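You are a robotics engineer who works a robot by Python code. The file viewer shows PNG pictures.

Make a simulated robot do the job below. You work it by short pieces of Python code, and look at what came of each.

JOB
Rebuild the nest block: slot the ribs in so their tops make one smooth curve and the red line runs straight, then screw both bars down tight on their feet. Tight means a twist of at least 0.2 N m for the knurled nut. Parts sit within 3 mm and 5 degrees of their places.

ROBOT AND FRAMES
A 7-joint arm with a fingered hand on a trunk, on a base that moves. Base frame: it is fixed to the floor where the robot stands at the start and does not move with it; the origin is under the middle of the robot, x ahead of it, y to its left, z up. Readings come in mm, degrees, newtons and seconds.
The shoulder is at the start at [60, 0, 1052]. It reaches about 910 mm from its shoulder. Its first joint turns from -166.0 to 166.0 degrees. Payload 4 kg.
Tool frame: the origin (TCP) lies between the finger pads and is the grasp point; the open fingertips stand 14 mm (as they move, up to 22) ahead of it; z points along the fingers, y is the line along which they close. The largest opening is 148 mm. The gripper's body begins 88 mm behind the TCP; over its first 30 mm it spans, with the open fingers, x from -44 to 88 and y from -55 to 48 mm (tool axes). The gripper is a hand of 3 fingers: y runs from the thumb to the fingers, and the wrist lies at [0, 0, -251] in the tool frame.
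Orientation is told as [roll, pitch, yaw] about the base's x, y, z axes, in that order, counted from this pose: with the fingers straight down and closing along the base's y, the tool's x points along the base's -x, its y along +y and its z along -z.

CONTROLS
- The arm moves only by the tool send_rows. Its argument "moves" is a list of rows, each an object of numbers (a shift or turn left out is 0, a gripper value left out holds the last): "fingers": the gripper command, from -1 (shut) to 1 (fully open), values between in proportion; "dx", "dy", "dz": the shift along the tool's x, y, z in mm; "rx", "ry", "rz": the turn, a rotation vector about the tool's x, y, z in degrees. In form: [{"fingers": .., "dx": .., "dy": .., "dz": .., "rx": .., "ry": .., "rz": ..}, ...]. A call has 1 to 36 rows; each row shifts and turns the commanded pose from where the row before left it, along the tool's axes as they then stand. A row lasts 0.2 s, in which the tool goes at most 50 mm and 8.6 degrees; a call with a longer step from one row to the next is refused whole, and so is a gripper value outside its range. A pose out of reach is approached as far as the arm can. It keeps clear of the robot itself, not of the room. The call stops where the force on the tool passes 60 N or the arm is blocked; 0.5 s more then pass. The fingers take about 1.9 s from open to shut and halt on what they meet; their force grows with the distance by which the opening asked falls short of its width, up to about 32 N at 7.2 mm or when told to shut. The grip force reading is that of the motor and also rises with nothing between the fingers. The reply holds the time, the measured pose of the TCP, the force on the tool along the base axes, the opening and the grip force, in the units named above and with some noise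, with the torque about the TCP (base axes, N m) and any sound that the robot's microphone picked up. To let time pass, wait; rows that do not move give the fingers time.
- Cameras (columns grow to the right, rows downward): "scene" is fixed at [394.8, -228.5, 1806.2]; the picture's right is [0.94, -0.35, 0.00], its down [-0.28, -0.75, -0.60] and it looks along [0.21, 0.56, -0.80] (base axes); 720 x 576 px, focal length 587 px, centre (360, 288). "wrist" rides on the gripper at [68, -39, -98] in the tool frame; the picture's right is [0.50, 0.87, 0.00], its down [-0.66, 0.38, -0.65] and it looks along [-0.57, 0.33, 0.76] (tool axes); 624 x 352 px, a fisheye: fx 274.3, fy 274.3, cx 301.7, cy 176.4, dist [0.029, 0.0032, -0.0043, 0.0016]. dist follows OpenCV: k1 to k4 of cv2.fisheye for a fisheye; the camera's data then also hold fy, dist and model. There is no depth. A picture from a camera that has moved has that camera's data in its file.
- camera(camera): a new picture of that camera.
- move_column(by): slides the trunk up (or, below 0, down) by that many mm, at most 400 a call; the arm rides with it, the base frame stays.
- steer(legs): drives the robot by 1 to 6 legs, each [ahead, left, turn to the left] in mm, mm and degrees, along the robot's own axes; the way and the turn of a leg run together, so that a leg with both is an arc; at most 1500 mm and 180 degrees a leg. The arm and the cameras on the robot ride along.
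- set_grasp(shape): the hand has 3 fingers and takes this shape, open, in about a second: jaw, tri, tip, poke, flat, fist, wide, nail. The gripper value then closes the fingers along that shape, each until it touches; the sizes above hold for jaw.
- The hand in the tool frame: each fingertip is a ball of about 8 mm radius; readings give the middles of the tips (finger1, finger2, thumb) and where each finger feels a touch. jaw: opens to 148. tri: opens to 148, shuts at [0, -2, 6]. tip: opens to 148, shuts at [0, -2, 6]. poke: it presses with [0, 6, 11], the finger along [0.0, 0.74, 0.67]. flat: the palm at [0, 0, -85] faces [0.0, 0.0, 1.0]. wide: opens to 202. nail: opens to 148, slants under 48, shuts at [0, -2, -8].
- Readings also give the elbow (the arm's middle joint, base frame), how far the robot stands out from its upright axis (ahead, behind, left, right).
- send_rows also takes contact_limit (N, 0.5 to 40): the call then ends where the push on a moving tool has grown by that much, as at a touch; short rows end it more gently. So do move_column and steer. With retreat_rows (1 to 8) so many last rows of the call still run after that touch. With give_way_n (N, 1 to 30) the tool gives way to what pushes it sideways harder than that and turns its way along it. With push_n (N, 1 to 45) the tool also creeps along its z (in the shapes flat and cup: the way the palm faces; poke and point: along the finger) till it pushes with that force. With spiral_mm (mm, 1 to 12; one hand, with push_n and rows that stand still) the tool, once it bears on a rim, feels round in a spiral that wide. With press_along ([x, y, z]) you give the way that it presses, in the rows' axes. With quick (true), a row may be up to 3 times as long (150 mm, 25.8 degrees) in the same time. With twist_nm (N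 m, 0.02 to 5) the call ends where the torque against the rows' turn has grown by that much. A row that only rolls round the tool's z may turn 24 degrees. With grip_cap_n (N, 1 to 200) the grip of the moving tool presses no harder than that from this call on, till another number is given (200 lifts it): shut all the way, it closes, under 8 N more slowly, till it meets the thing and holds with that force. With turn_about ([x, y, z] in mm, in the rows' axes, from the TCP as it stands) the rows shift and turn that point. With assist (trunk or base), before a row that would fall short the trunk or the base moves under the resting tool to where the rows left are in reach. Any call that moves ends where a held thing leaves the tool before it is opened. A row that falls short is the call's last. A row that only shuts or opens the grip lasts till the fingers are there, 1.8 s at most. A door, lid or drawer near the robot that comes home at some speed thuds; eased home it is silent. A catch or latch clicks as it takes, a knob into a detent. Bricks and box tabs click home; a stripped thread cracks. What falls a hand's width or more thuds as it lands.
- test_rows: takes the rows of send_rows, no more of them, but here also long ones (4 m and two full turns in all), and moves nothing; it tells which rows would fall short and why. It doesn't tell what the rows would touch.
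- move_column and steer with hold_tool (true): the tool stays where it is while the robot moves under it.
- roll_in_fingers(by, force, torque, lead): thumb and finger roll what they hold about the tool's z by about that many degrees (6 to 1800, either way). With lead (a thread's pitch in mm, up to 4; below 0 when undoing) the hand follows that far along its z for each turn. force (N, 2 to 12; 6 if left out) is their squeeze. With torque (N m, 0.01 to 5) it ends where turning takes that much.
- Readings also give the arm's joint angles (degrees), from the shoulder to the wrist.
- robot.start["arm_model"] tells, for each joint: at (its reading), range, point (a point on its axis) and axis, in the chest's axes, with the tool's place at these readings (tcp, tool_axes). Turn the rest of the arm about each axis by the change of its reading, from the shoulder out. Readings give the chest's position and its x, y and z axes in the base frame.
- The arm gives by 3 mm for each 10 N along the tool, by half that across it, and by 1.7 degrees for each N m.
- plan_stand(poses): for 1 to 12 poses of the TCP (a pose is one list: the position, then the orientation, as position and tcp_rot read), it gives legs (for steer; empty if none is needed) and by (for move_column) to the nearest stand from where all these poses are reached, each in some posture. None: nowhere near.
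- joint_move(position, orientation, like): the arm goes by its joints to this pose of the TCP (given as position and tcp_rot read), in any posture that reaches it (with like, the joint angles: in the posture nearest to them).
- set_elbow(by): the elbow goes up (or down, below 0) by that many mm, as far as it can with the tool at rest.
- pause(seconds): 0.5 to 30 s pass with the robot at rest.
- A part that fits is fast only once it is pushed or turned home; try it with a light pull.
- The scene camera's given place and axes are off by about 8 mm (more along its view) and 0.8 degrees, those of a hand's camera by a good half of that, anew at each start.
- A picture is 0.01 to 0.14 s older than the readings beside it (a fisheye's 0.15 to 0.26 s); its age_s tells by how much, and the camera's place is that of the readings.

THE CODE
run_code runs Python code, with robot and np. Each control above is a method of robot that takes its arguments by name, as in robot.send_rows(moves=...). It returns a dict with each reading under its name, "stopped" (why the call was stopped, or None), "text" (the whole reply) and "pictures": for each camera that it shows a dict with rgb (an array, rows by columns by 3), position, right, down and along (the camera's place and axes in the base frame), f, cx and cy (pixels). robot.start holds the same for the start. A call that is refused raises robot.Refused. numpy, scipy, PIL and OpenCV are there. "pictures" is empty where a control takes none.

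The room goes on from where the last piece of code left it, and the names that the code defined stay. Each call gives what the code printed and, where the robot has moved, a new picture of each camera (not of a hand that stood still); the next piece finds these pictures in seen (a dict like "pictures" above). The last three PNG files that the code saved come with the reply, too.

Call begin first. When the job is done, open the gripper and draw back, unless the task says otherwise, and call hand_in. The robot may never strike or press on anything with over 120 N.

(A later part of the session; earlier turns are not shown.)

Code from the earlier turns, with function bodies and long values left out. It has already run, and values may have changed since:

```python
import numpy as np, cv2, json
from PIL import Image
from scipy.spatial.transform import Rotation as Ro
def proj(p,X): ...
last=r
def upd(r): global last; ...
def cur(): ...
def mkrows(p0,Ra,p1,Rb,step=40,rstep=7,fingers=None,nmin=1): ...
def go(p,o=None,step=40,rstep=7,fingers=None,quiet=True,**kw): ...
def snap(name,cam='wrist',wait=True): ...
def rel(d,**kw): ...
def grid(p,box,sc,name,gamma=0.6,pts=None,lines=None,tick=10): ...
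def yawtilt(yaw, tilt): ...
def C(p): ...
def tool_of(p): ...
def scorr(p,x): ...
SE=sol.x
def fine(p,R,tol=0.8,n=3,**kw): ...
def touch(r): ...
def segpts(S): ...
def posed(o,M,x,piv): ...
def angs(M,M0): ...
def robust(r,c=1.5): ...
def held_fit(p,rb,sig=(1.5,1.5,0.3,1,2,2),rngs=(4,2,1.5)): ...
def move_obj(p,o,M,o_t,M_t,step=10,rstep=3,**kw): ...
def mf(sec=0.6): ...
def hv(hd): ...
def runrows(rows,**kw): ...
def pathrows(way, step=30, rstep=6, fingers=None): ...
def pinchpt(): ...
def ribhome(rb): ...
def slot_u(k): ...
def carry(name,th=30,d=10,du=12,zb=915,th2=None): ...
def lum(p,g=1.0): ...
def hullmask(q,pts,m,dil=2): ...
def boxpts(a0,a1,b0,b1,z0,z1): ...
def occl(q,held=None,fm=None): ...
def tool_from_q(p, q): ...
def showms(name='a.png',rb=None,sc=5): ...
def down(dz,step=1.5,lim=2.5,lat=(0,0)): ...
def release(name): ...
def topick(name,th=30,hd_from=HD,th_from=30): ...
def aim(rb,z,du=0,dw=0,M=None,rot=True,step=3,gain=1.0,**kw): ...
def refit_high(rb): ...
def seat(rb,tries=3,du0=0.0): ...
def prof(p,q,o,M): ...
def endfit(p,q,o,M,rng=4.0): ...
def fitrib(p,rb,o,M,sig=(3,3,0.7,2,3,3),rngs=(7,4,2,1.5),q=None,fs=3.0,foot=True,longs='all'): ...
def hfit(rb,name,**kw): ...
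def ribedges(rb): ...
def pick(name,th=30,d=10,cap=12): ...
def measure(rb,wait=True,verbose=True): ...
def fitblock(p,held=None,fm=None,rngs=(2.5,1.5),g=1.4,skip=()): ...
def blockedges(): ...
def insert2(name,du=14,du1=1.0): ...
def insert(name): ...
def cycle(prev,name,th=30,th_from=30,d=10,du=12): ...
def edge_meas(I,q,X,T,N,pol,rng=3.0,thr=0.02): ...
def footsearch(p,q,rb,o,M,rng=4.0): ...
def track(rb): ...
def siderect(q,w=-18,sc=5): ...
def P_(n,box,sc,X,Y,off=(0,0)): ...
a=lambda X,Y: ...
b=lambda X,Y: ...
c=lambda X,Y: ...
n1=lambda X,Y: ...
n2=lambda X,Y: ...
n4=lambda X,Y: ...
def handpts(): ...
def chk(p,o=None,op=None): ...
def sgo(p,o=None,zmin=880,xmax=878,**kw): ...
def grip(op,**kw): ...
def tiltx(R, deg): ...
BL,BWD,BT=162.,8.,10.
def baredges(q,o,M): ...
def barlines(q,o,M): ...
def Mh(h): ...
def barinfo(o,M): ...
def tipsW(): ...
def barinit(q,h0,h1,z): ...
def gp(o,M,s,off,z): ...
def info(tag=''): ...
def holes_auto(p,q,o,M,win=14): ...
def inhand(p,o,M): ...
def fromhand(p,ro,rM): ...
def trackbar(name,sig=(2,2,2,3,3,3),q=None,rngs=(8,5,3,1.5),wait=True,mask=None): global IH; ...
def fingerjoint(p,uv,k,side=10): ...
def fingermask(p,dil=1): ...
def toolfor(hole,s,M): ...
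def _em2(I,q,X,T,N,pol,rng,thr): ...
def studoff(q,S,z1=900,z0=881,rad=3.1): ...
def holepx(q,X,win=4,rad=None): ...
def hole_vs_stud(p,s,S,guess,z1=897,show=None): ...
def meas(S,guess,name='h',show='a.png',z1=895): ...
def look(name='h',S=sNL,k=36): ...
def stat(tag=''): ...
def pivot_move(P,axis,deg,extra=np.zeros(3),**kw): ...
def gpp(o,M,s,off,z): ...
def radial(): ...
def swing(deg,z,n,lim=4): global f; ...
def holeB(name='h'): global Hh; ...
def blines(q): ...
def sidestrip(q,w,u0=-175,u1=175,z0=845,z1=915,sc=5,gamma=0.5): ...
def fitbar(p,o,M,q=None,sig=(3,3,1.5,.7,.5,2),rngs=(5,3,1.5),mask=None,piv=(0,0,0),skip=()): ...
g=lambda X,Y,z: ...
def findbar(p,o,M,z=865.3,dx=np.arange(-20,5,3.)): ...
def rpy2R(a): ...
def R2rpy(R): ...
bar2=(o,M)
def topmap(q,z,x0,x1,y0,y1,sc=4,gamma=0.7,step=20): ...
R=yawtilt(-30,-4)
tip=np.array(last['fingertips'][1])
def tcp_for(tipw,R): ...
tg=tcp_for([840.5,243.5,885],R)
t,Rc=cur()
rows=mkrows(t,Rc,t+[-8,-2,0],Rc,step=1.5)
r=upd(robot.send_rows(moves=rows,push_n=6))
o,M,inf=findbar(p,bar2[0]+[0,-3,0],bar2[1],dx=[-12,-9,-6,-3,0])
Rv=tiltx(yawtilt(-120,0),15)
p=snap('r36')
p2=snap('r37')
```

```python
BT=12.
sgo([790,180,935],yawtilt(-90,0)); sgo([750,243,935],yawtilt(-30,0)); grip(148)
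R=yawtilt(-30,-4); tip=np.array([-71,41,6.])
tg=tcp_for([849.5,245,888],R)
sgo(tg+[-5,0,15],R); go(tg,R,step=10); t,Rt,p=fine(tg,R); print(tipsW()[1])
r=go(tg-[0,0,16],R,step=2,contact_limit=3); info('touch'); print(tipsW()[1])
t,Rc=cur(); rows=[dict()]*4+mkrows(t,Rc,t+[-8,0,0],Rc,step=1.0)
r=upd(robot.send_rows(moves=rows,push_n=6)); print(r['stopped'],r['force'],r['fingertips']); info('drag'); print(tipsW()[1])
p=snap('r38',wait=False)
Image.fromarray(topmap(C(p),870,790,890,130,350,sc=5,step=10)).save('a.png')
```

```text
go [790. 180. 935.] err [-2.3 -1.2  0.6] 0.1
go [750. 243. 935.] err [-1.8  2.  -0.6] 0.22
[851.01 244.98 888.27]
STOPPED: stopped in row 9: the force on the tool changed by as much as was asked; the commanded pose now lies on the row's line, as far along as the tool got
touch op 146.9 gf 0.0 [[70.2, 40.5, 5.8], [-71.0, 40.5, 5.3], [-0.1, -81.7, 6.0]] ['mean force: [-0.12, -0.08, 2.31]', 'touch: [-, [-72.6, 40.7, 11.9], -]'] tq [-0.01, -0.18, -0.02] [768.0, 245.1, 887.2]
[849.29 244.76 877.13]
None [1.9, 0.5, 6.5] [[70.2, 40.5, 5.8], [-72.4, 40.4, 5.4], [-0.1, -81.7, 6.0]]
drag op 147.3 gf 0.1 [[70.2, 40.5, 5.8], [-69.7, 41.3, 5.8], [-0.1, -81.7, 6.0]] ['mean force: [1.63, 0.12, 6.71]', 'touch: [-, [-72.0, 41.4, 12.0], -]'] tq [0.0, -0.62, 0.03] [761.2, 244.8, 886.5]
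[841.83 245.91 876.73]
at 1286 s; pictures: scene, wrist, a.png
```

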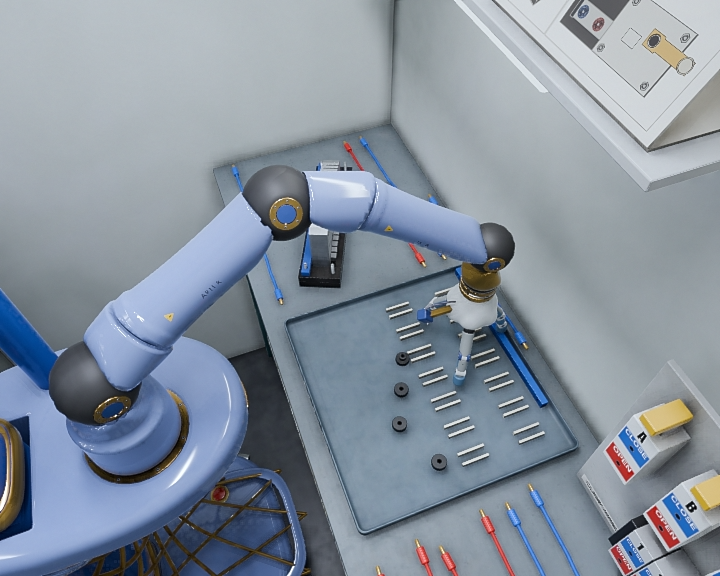

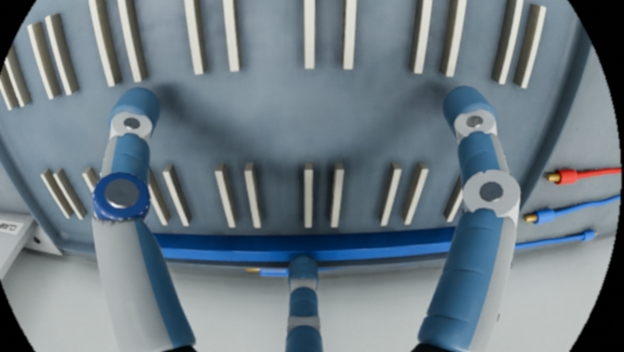

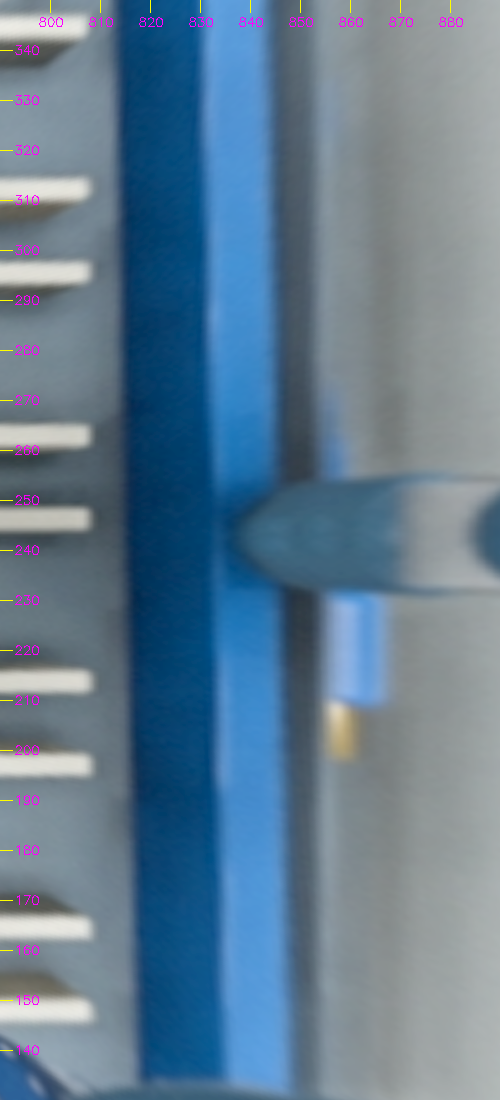

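```python
t,Rc=cur(); rows=mkrows(t,Rc,t+[-6,-2,0],Rc,step=1.0)
r=upd(robot.send_rows(moves=rows,push_n=6)); print(r['stopped'],r['force'],r['fingertips']); info('drag'); print(tipsW()[1])
p=snap('r38',wait=False)
Image.fromarray(topmap(C(p),870,790,890,130,350,sc=5,step=10)).save('a.png')
```

```text
None [0.9, -0.4, 4.7] [[70.2, 40.5, 5.8], [-69.7, 41.3, 5.8], [-0.1, -81.7, 6.0]]
drag op 147.3 gf 0.0 [[70.2, 40.5, 5.8], [-70.9, 41.3, 5.4], [-0.1, -81.7, 6.0]] ['mean force: [1.58, 0.87, 5.87]', 'touch: [-, [-70.9, 41.3, 12.0], -]'] tq [0.03, -0.55, 0.03] [753.8, 243.4, 885.5]
[835.46 243.77 875.81]
at 1289 s; pictures: scene, wrist, a.png
```

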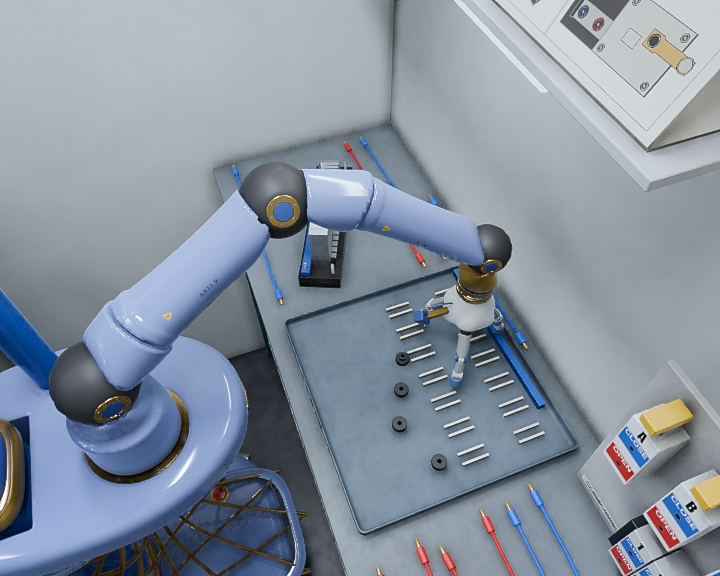

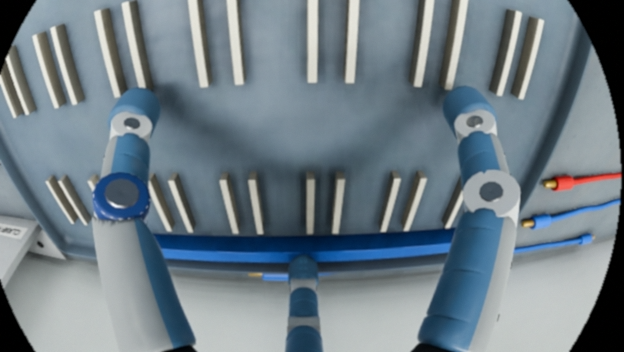

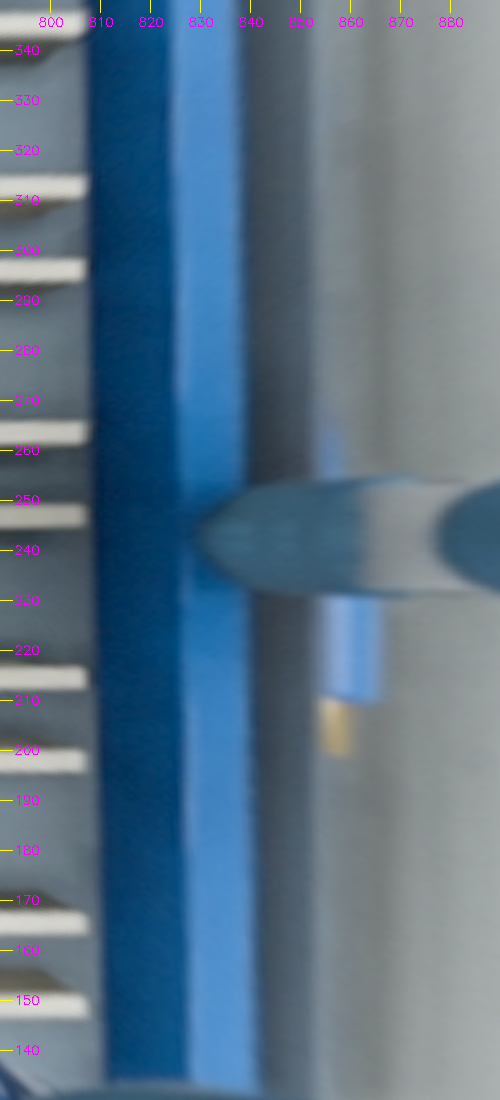

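```python
t,Rc=cur(); rows=mkrows(t,Rc,t+[-9,-11,0],Rc,step=1.0)
r=upd(robot.send_rows(moves=rows,push_n=6)); print(r['stopped'],r['force'],r['fingertips']); info('drag'); print(tipsW()[1])
rel([0.5,0,4]); rel([0,0,25]); grip(42)
sgo([770,235,925],yawtilt(-60,0)); sgo([812,232,905],yawtilt(-89.2,0)); p=snap('r39')
Image.fromarray(topmap(C(p),870,760,890,50,350,sc=4,step=10)).save('a.png')
s=snap('sc39','scene',wait=False); grid(s,(420,250,590,450),5,'b.png',gamma=0.8);
```

```text
None [0.0, 1.1, 7.2] [[70.2, 40.5, 5.8], [-70.9, 41.3, 5.4], [-0.1, -81.7, 6.0]]
drag op 146.8 gf 0.0 [[70.2, 40.5, 5.8], [-71.5, 40.7, 5.2], [-0.1, -81.7, 6.0]] ['mean force: [0.48, 1.44, 6.78]', 'touch: [-, [-70.7, 40.8, 11.3], -]'] tq [0.03, -0.45, 0.1] [743.8, 233.6, 887.0]
[825.7  233.44 877.57]
go [812. 232. 905.] err [-1.9  2.1 -0.6] 0.41
at 1301 s; pictures: scene, wrist, a.png, b.png
```

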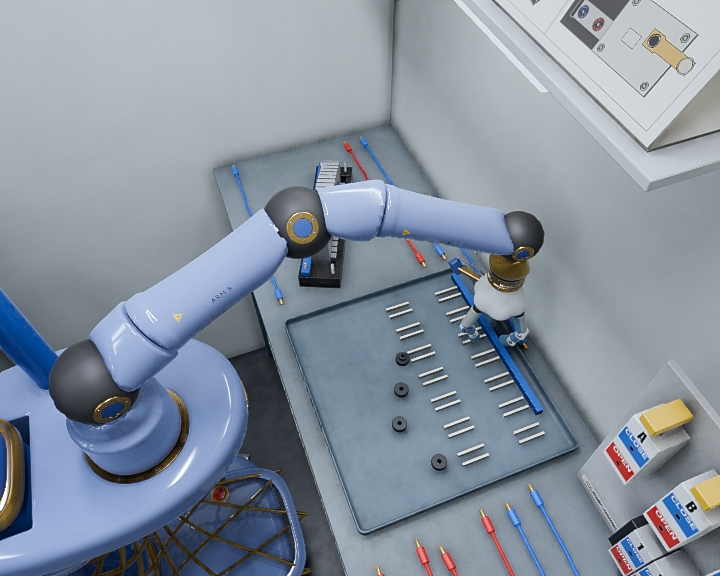

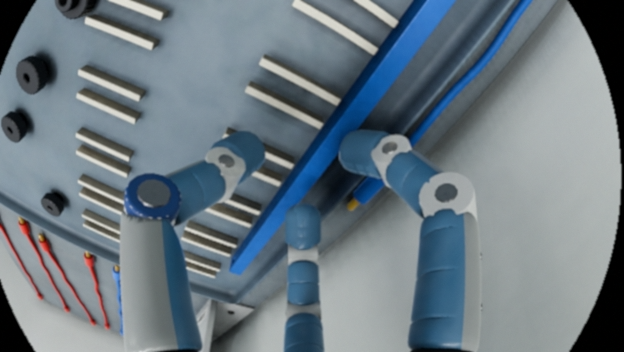

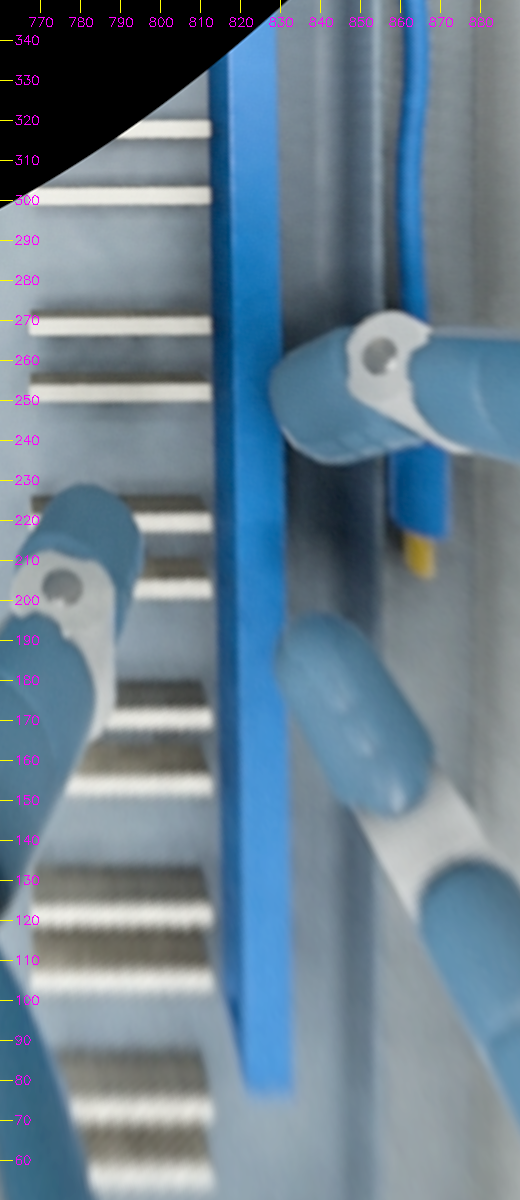

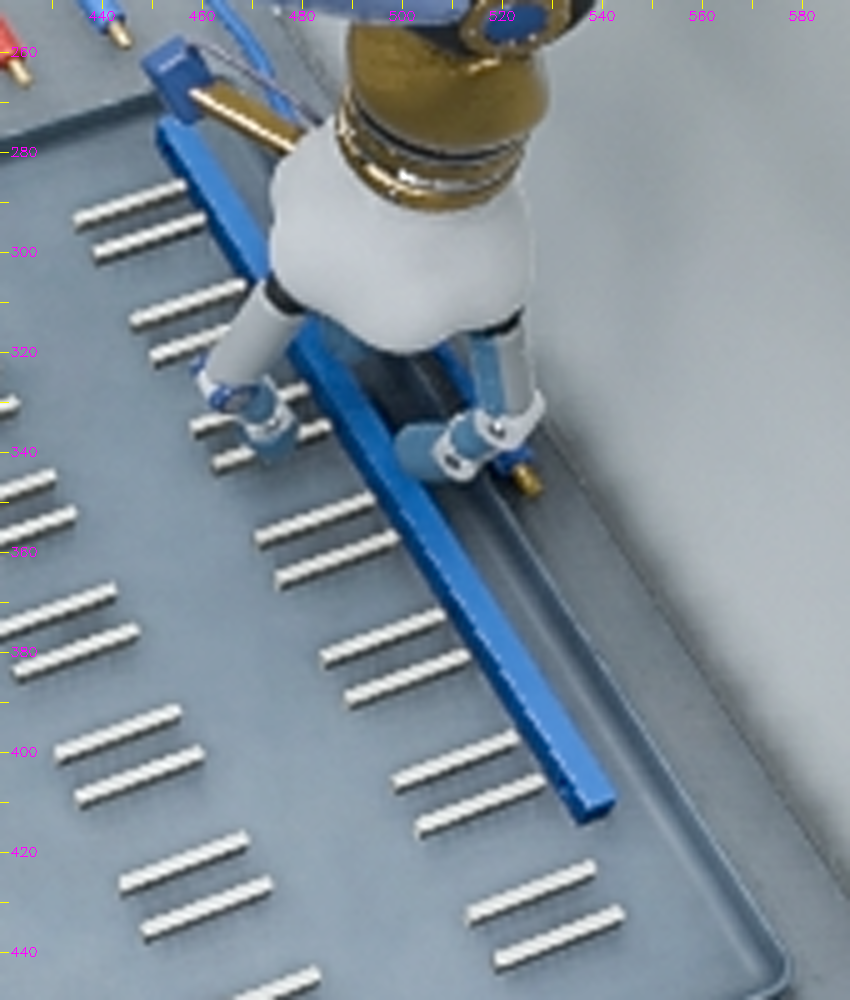

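```python
go([790,233,930]); upd(robot.set_grasp(shape='jaw')); grip(30); info('open')
R=yawtilt(-89.1,0)
go([826,232.5,900],R,step=15); t,Rt,p=fine(np.array([829,232.5,889]),R,tol=0.6); print(tipsW())
for zz in [883,878,874,871,868.5]:
    t=cur()[0]; r=go([t[0]+0.6*(829-t[0]),t[1]+0.6*(232.5-t[1]),zz],R,step=2.5,contact_limit=2.5); f=stat(zz); print(touch(last)[1:])
    if r['stopped']: break
p=snap('r40',wait=False); grid(p,(180,80,450,300),5,'a.png',gamma=0.7);
```

```text
go [790. 233. 930.] err [ 1.6 -1.7  4.2] 0.0
open op 28.6 gf 0.0 [[18.6, 10.4, 5.6], [-20.4, 11.1, 6.5], [0.3, -23.5, 5.7]] ['mean force: [-0.03, 0.16, -0.24]'] tq [0.01, 0.0, -0.03] [791.8, 231.4, 933.8]
go [826.  232.5 900. ] err [-1.5 -0.2 -5. ] 0.37
[[840.19 252.15 882.2 ]
 [841.37 213.16 881.17]
 [806.52 233.43 881.92]]
883 F [ 0.17  0.01 -0.13] tq [-0.03, 0.02, -0.01] [830.7, 232.4, 882.9] gf 0.0
[]
878 F [-0.1   0.2  -0.27] tq [0.01, 0.03, -0.01] [829.5, 231.4, 878.0] gf 0.0
[]
874 F [ 0.16 -0.01 -0.32] tq [-0.04, 0.03, -0.01] [829.7, 231.9, 873.0] gf 0.2
[]
871 F [ 0.03 -0.14 -0.13] tq [0.0, -0.01, 0.02] [828.9, 232.9, 872.4] gf 0.0
[]
STOPPED: stopped in row 2: the force on the tool changed by as much as was asked; the commanded pose now lies on the row's line, as far along as the tool got
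868.5 F [-0.2   0.4   0.99] tq [-0.01, 0.0, 0.01] [829.5, 233.8, 868.7] gf 0.0
['touch: [-, -, [-0.8, -24.7, 14.7]]']
at 1319 s; pictures: scene, wrist, a.png
```

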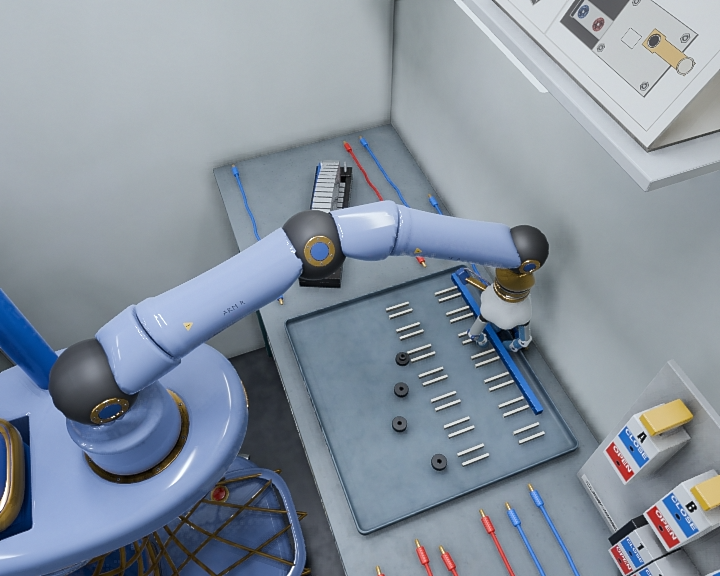

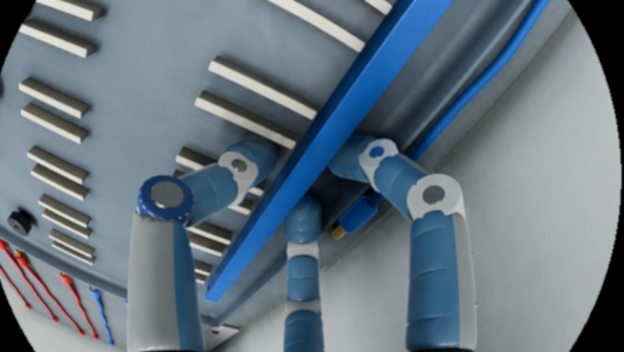

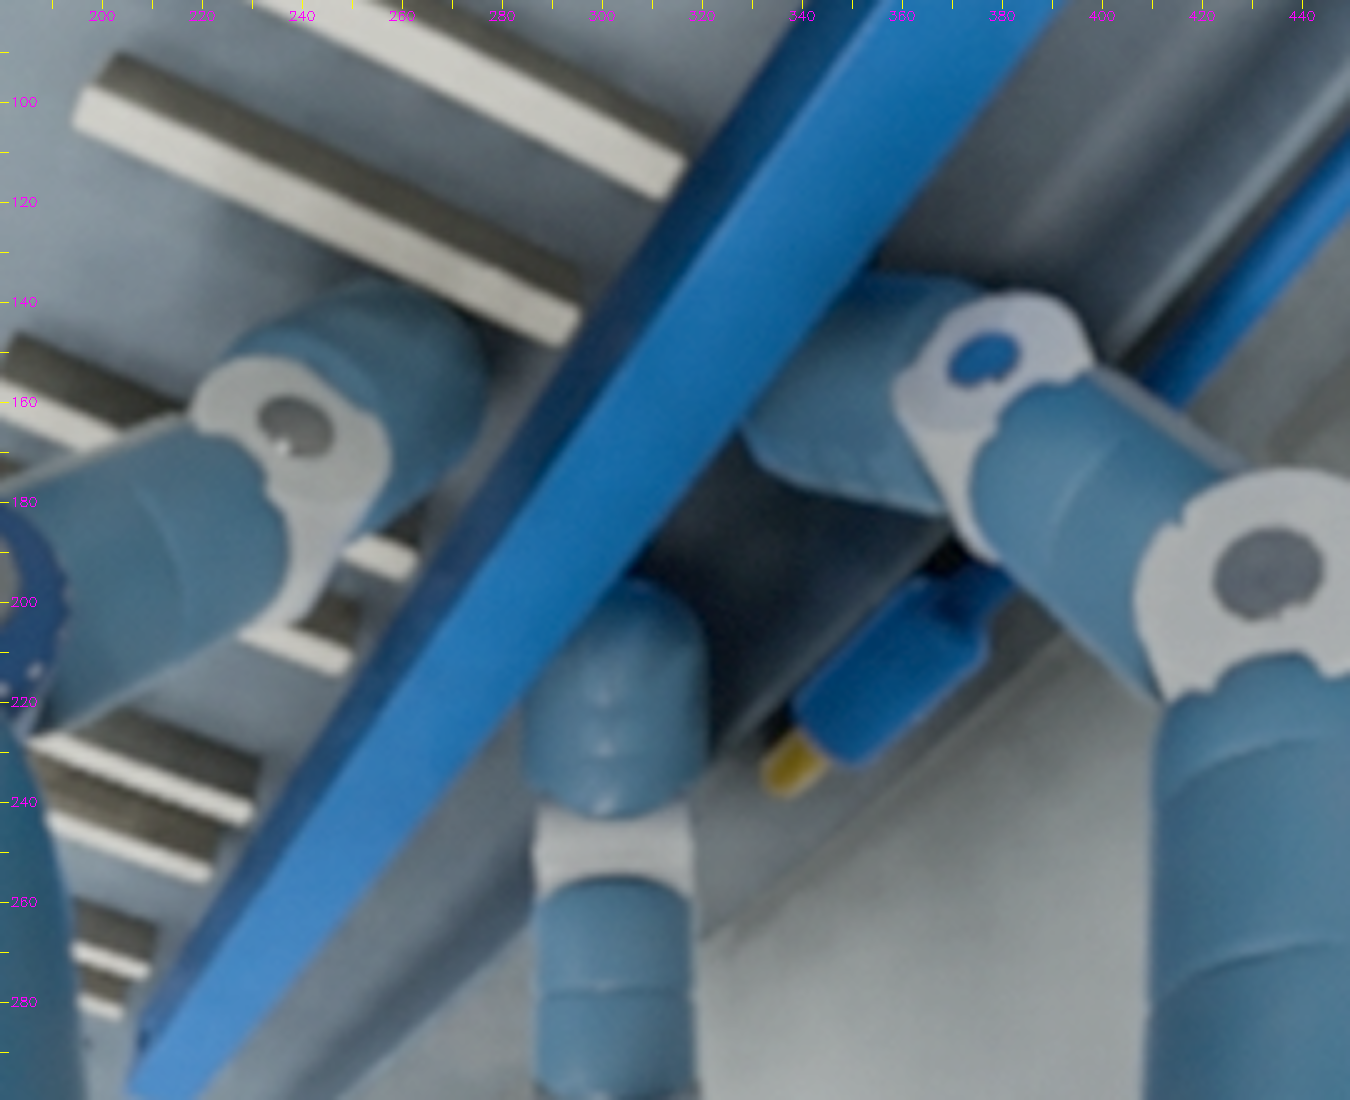

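```python
rel([0,0,0.6])
r=upd(robot.send_rows(moves=[dict(fingers=-1),dict(),dict()],grip_cap_n=7)); info('shut'); info('shut')
rel([0,0,6]); info('up'); info('up')
p=snap('r41',wait=False); grid(p,(180,0,480,352),3.5,'a.png',gamma=0.7);
```

```text
shut op 12.6 gf 7.1 [[9.7, 6.9, 3.1], [-5.3, 5.5, 6.4], [-0.5, -17.4, 6.1]] ['mean force: [-0.28, -0.31, 0.21]', 'touch: [[8.0, 1.2, 4.9], [-5.3, 1.3, 5.4], [0.0, -10.5, 5.7]]'] tq [-0.02, 0.01, 0.0] [829.3, 233.5, 870.0]
shut op 12.5 gf 7.1 [[9.7, 6.9, 3.1], [-3.0, 5.7, 5.3], [-0.2, -16.8, 7.0]] ['mean force: [0.25, 0.0, 0.09]', 'touch: [[8.5, 2.0, 4.5], [-4.6, 1.6, 4.6], [-0.1, -10.9, 5.6]]'] tq [0.01, -0.01, -0.02] [829.2, 233.4, 870.2]
up op 12.5 gf 7.8 [[9.7, 6.9, 3.1], [-3.9, 7.5, 4.2], [-0.2, -16.8, 7.0]] ['mean force: [-0.15, -0.07, -1.67]', 'touch: [[7.9, 1.5, 4.3], [-3.6, 2.4, 5.3], [-0.1, -10.6, 5.5]]'] tq [0.01, 0.02, -0.03] [829.0, 234.4, 875.2]
up op 12.5 gf 6.7 [[9.7, 6.9, 3.1], [-3.9, 7.5, 4.2], [-0.2, -16.8, 7.0]] ['mean force: [0.16, 0.22, -1.7]', 'touch: [[7.6, 2.2, 3.8], [-2.6, 1.6, 4.7], [-0.6, -11.4, 5.5]]'] tq [-0.03, -0.02, -0.01] [829.0, 234.4, 875.2]
at 1325 s; pictures: scene, wrist, a.png
```

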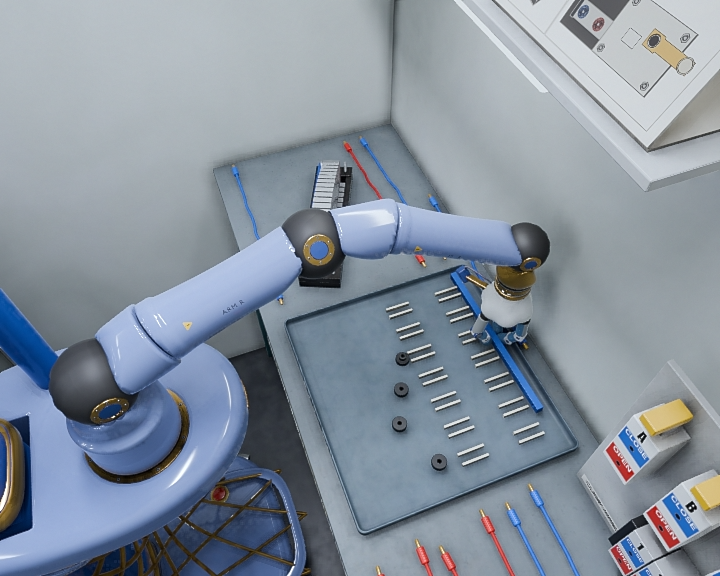

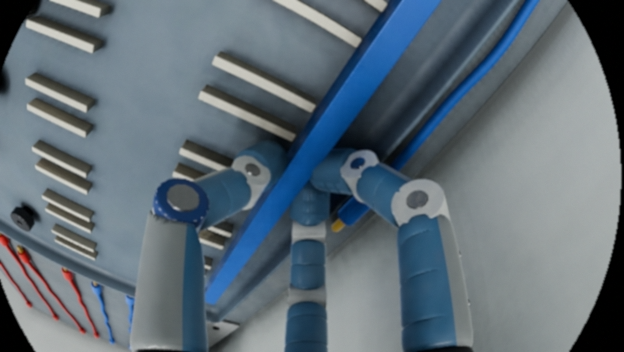

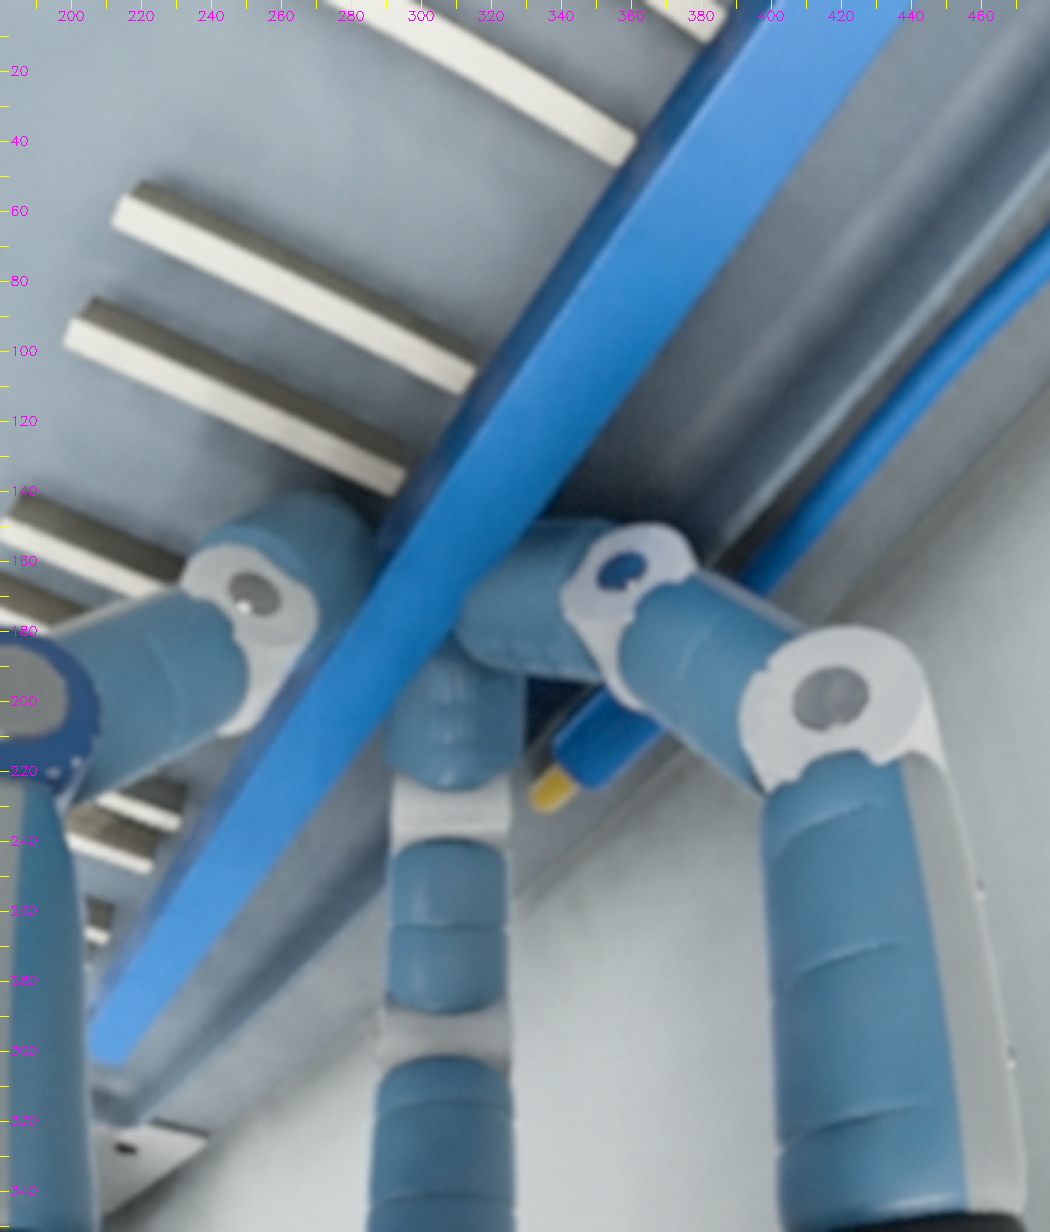

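```python
rel([0,0,12]); rel([0,0,12]); info('up')
def fitstand(p,o,M,**kw):
    global BWD,BT
    BWD,BT=6.,16.
    try:
        r=fitbar(p,o,M,skip=(99,101),**kw); L=barlines(C(p),r[0],r[1])[:5]
    finally: BWD,BT=8.,12.
    return r+(L,)
p=snap('r42',wait=False); t,Rt=tool_of(p)
M0=Mh(90.9)@Ro.from_rotvec([np.radians(-8),0,0]).as_matrix()
o,M,inf,L=fitstand(p,t+[-5.5,3,0],M0,sig=(2,1,1.5,5,2,2),rngs=(8,5,3,1.5)); print(barinfo(o,M),inf['res'],M.T@(t-o))
grid(p,(180,0,480,352),3,'a.png',gamma=0.7,lines=L);
s=snap('sc42','scene',wait=False); qs=scorr(s,SE); grid(s,(420,230,590,430),5,'b.png',gamma=0.8,lines=[proj(qs,o+np.linspace([-162,y,0],[162,y,0],5)@M.T) for y in(-6,6)]);
```

```text
up op 12.6 gf 7.0 [[9.7, 6.9, 3.1], [-3.1, 6.5, 5.6], [-0.2, -16.8, 7.0]] ['mean force: [0.01, 0.13, -1.84]', 'touch: [[6.8, 2.5, 3.5], [-3.2, 2.4, 5.1], [0.1, -11.1, 6.4]]'] tq [0.02, -0.02, 0.01] [829.8, 231.6, 899.4]
{'o': array([823.84, 235.39, 899.79]), 'hd': np.float64(92.21), 'pitch': np.float64(-1.9), 'roll': np.float64(-5.06)} {0: (40, -0.03), 1: (3, -0.06), 3: (25, -0.01), 4: (38, 0.06)} [-3.27 -5.51 -0.51]
at 1328 s; pictures: scene, wrist, a.png, b.png
```

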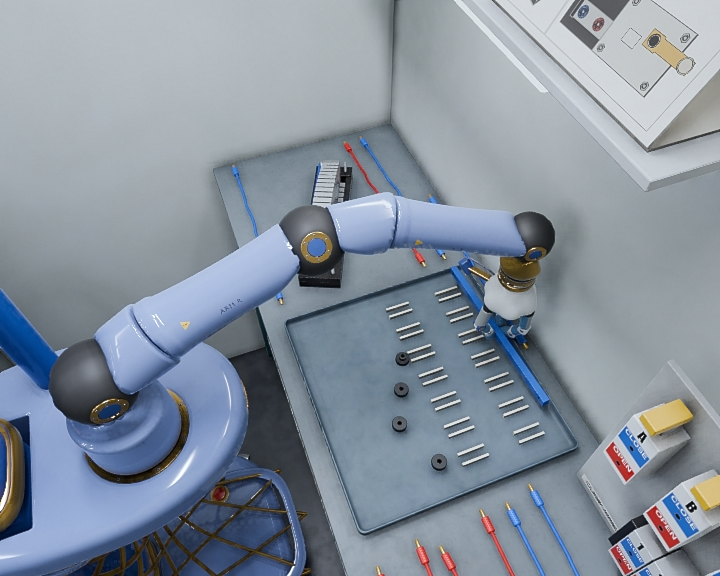

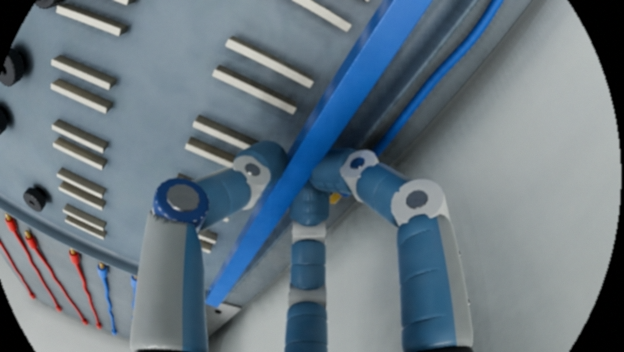

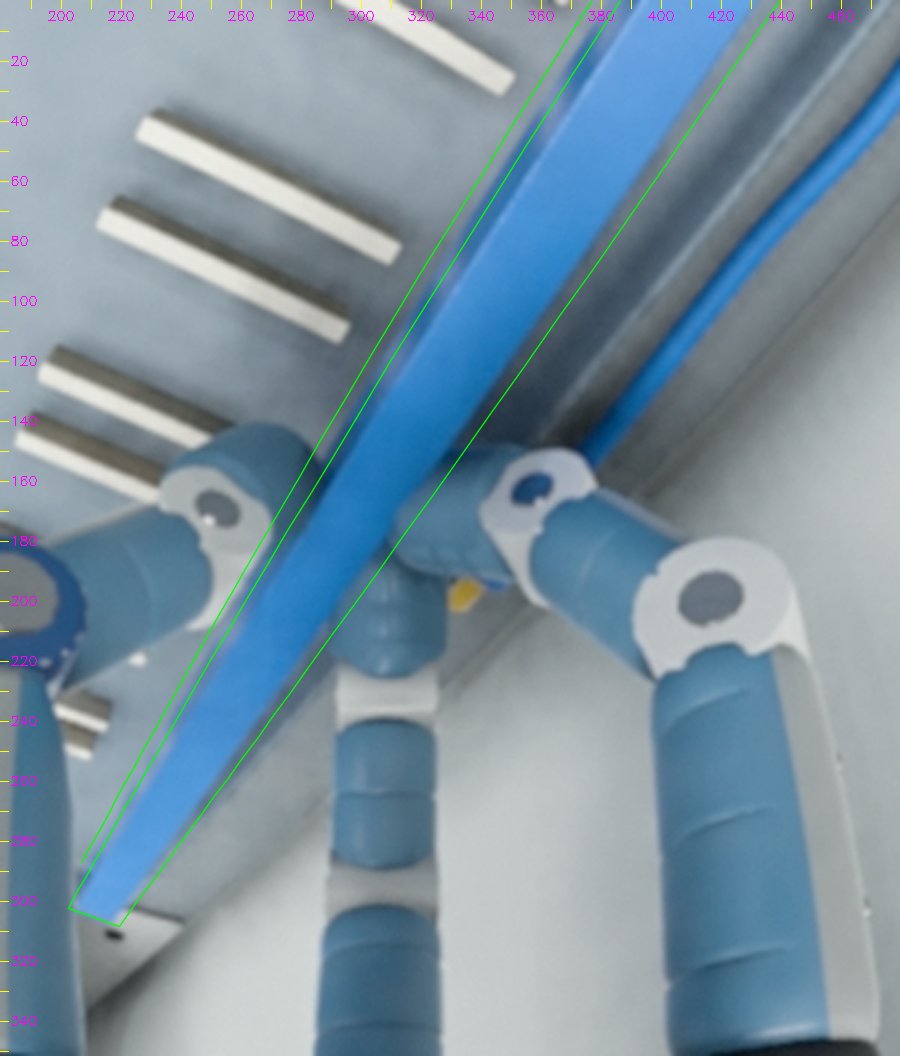

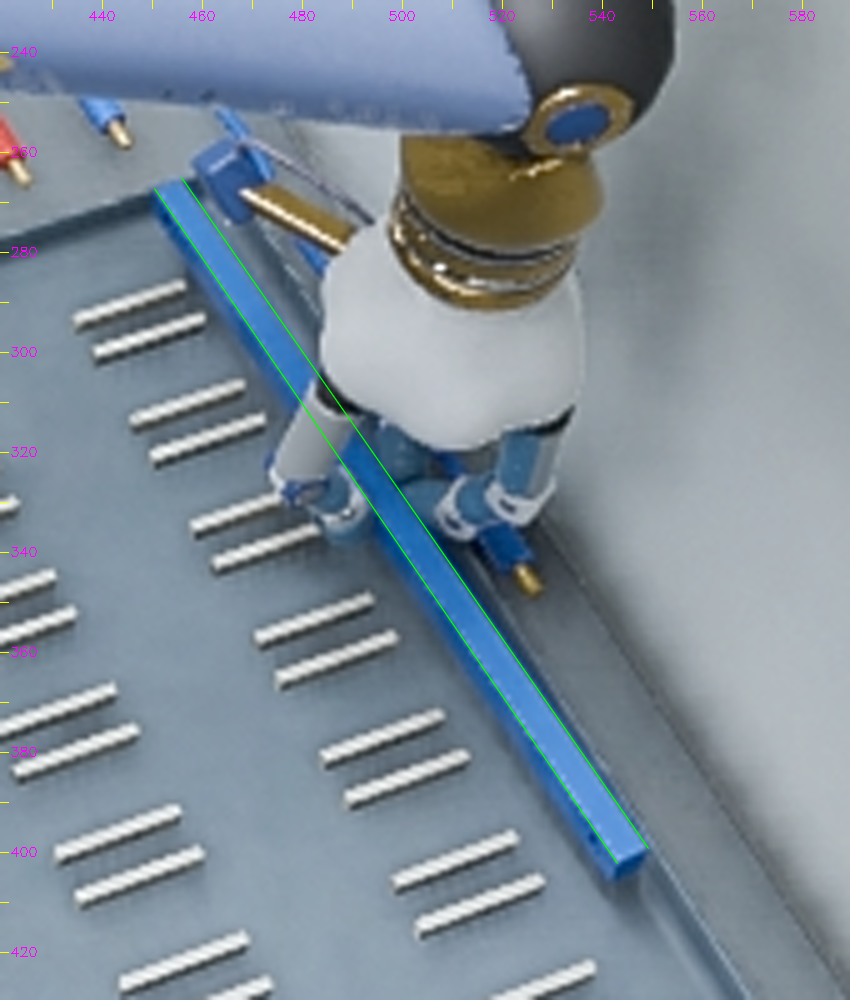

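```python
t,R=cur(); Rn=Ro.from_rotvec([0,np.radians(4),0]).as_matrix()@Ro.from_rotvec([np.radians(1.7),0,0]).as_matrix()@Mh(-2)@R
go([800,228,903],Rn,step=10,rstep=1.5); go([720,222,903],Rn,step=18); info('mid')
go([524,215,903],Rn,step=18); info('there')
go([524,215,878],Rn,step=5,contact_limit=2.5)
r=go([524,215,864],Rn,step=2,contact_limit=2); info('down')
r=grip(34); info('open'); rel([0,0,30])
p=snap('r43'); o,M,inf,L=fitstand(p,np.array([518.5,218,870.]),Mh(90.2),sig=(4,3,.2,.3,.1,2),rngs=(8,5,3,1.5)); print(barinfo(o,M),inf['res']); bar2=(o,M)
Image.fromarray(topmap(C(p),870,460,600,40,330,sc=4,step=10)).save('a.png')
```

```text
mid op 12.7 gf 7.1 [[9.7, 6.9, 3.1], [-3.1, 6.5, 5.6], [-0.1, -17.3, 6.2]] ['mean force: [-0.14, 0.04, -1.57]', 'touch: [[7.2, 3.1, 4.3], [-2.2, 1.9, 5.4], [0.0, -11.5, 6.0]]'] tq [0.0, -0.02, 0.01] [719.0, 222.6, 902.2]
there op 12.6 gf 6.8 [[8.3, 7.4, 3.2], [-3.1, 6.5, 5.6], [-0.1, -17.3, 6.2]] ['mean force: [0.15, 0.11, -1.52]', 'touch: [[7.0, 2.0, 4.2], [-3.1, 2.1, 5.2], [0.3, -10.9, 6.2]]'] tq [-0.01, -0.03, 0.0] [524.8, 213.0, 901.8]
STOPPED: stopped in row 6: the force on the tool changed by as much as was asked; the commanded pose now lies on the row's line, as far along as the tool got
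down op 12.6 gf 6.6 [[9.0, 5.6, 3.1], [-3.1, 6.5, 5.6], [-0.1, -17.3, 6.2]] ['mean force: [0.29, 0.12, -1.37]', 'touch: [[7.1, 2.2, 4.3], [-2.5, 1.5, 5.0], [1.0, -12.0, 5.8]]'] tq [0.02, -0.02, -0.03] [525.0, 215.6, 870.2]
open op 34.1 gf 0.1 [[21.3, 11.9, 6.7], [-20.8, 12.4, 6.3], [-0.2, -24.6, 6.5]] ['mean force: [0.35, 0.6, 2.03]', 'touch: [-, [-18.1, 16.1, 15.5], -]'] tq [-0.03, -0.04, 0.03] [525.1, 215.8, 870.6]
{'o': array([515.56, 219.12, 870.03]), 'hd': np.float64(89.54), 'pitch': np.float64(0.03), 'roll': np.float64(-0.9)} {0: (50, -0.07), 1: (5, -0.07), 3: (42, -0.12), 4: (40, 0.44)}
at 1342 s; pictures: scene, wrist, a.png
```

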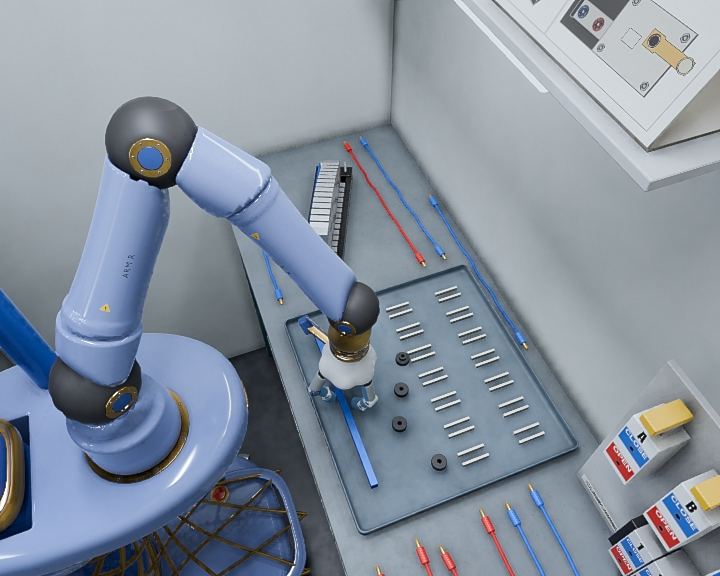

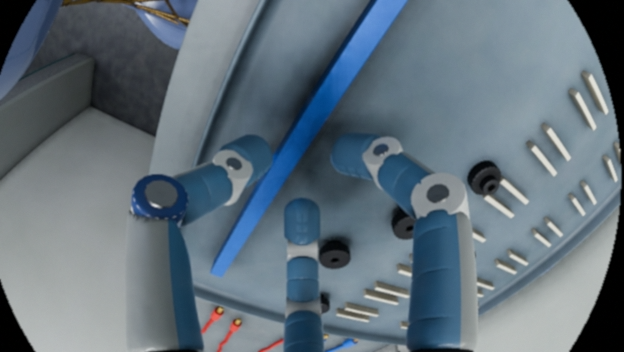

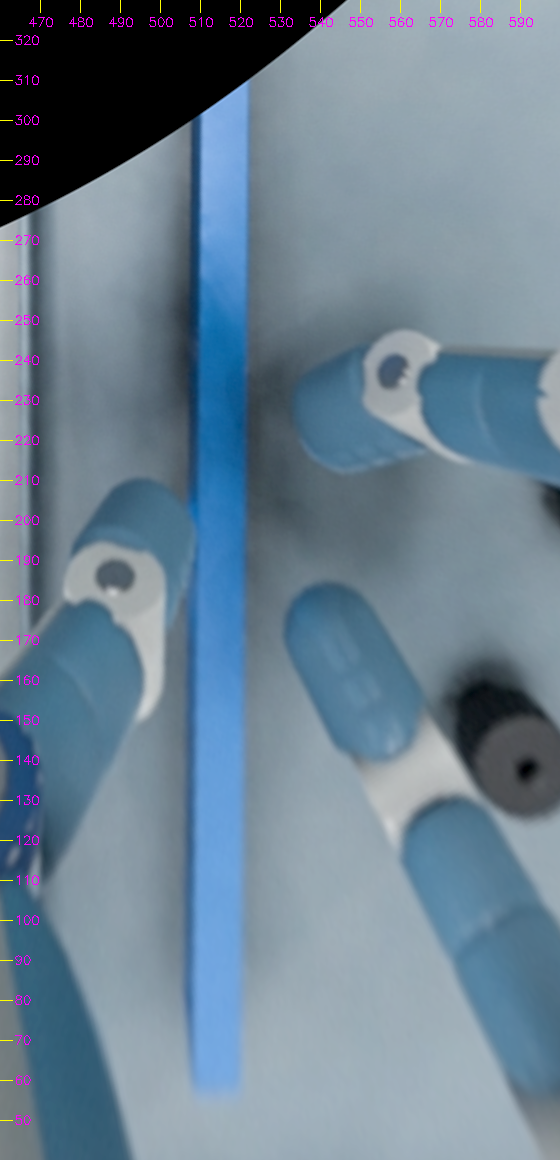

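```python
rel([0,0,30]); sgo([590,219,935],yawtilt(-90.4,0)); grip(148)
R=Ro.from_rotvec([0,np.radians(-6),0]).as_matrix()@yawtilt(-90.4,0); tip=np.array([0,-82,6.]); print((R@np.array(last['fingertips']).T).T)
tg=tcp_for([521.5,219,888],R)
sgo(tg+[0,0,15],R); go(tg,R,step=10); t,Rt,p=fine(tg,R,tol=0.6); print(tipsW())
r=go(tg-[0,0,16],R,step=2,contact_limit=2.5); info('touch'); print(tipsW()[2])
t,Rc=cur(); rows=[dict()]*2+mkrows(t,Rc,t+[10,0,0],Rc,step=1.5)
r=upd(robot.send_rows(moves=rows,push_n=3)); print(r['stopped'],r['force'],r['fingertips']); info('drag'); print(tipsW())
p=snap('r44',wait=False)
```

```text
go [590. 219. 935.] err [-1.6 -2.9 -0.5] 0.28
[[ 41.54  70.71  -1.16]
 [ 41.34 -70.89  -1.99]
 [-81.21   1.17 -13.66]]
[[643.59 291.41 901.18]
 [644.04 149.71 899.98]
 [521.08 220.97 887.77]]
STOPPED: stopped in row 7: the force on the tool changed by as much as was asked; the commanded pose now lies on the row's line, as far along as the tool got
touch op 147.7 gf 0.1 [[71.1, 41.0, 5.8], [-70.6, 41.4, 6.3], [0.6, -82.2, 5.1]] ['mean force: [0.0, 0.22, 0.83]', 'touch: [-, -, [-0.4, -83.1, 13.4]]'] tq [-0.03, 0.09, -0.02] [603.0, 217.7, 891.5]
[521.74 218.89 878.12]
None [-0.6, 1.1, 3.9] [[71.1, 41.0, 5.8], [-70.6, 41.4, 6.3], [0.4, -83.5, 5.9]]
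drag op 147.7 gf 0.1 [[71.1, 41.0, 5.8], [-70.6, 41.4, 6.3], [-0.6, -82.8, 6.4]] ['mean force: [-0.2, 0.75, 3.41]', 'touch: [-, -, [-0.9, -88.8, 11.3]]'] tq [0.0, 0.31, -0.05] [613.7, 217.9, 889.7]
[[655.57 288.71 887.93]
 [655.02 147.01 887.47]
 [531.92 217.87 875.25]]
at 1355 s; pictures: scene, wrist
```

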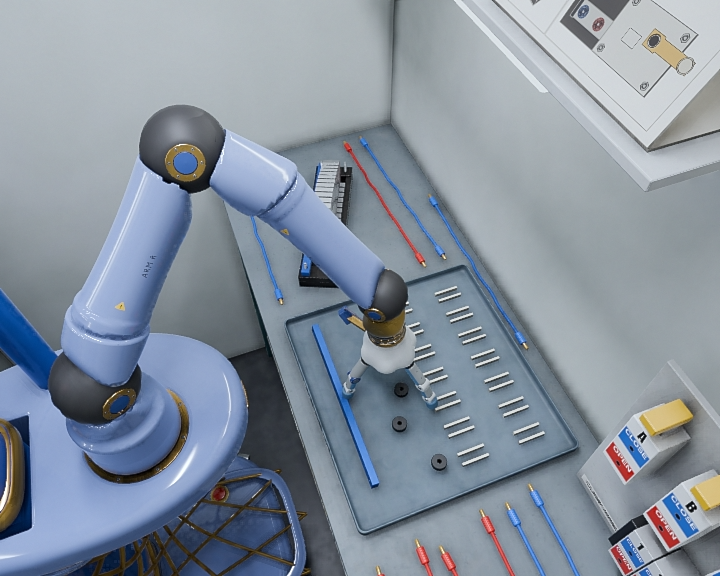

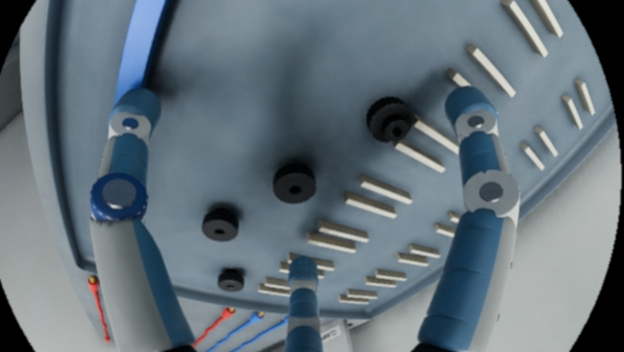

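```python
t,Rc=cur(); rows=mkrows(t,Rc,t+[7,0,0],Rc,step=1.5)
r=upd(robot.send_rows(moves=rows,push_n=3)); print(r['stopped'],r['force'],r['fingertips']); info('drag'); print(tipsW())
p=snap('r44',wait=False); s=snap('sc44','scene',wait=False); grid(s,(290,310,420,500),5,'b.png',gamma=0.8);
```

```text
None [-0.1, -0.1, 0.9] [[71.1, 41.0, 5.8], [-70.6, 41.4, 6.3], [-0.6, -82.8, 6.4]]
drag op 147.6 gf 0.1 [[71.1, 41.0, 5.8], [-70.6, 41.4, 6.3], [-0.6, -82.8, 6.4]] ['mean force: [-0.04, 0.15, -0.3]'] tq [-0.01, 0.01, 0.0] [620.8, 217.4, 888.1]
[[662.67 288.21 886.55]
 [662.13 146.51 886.09]
 [539.09 217.37 873.22]]
at 1357 s; pictures: scene, wrist, b.png
```

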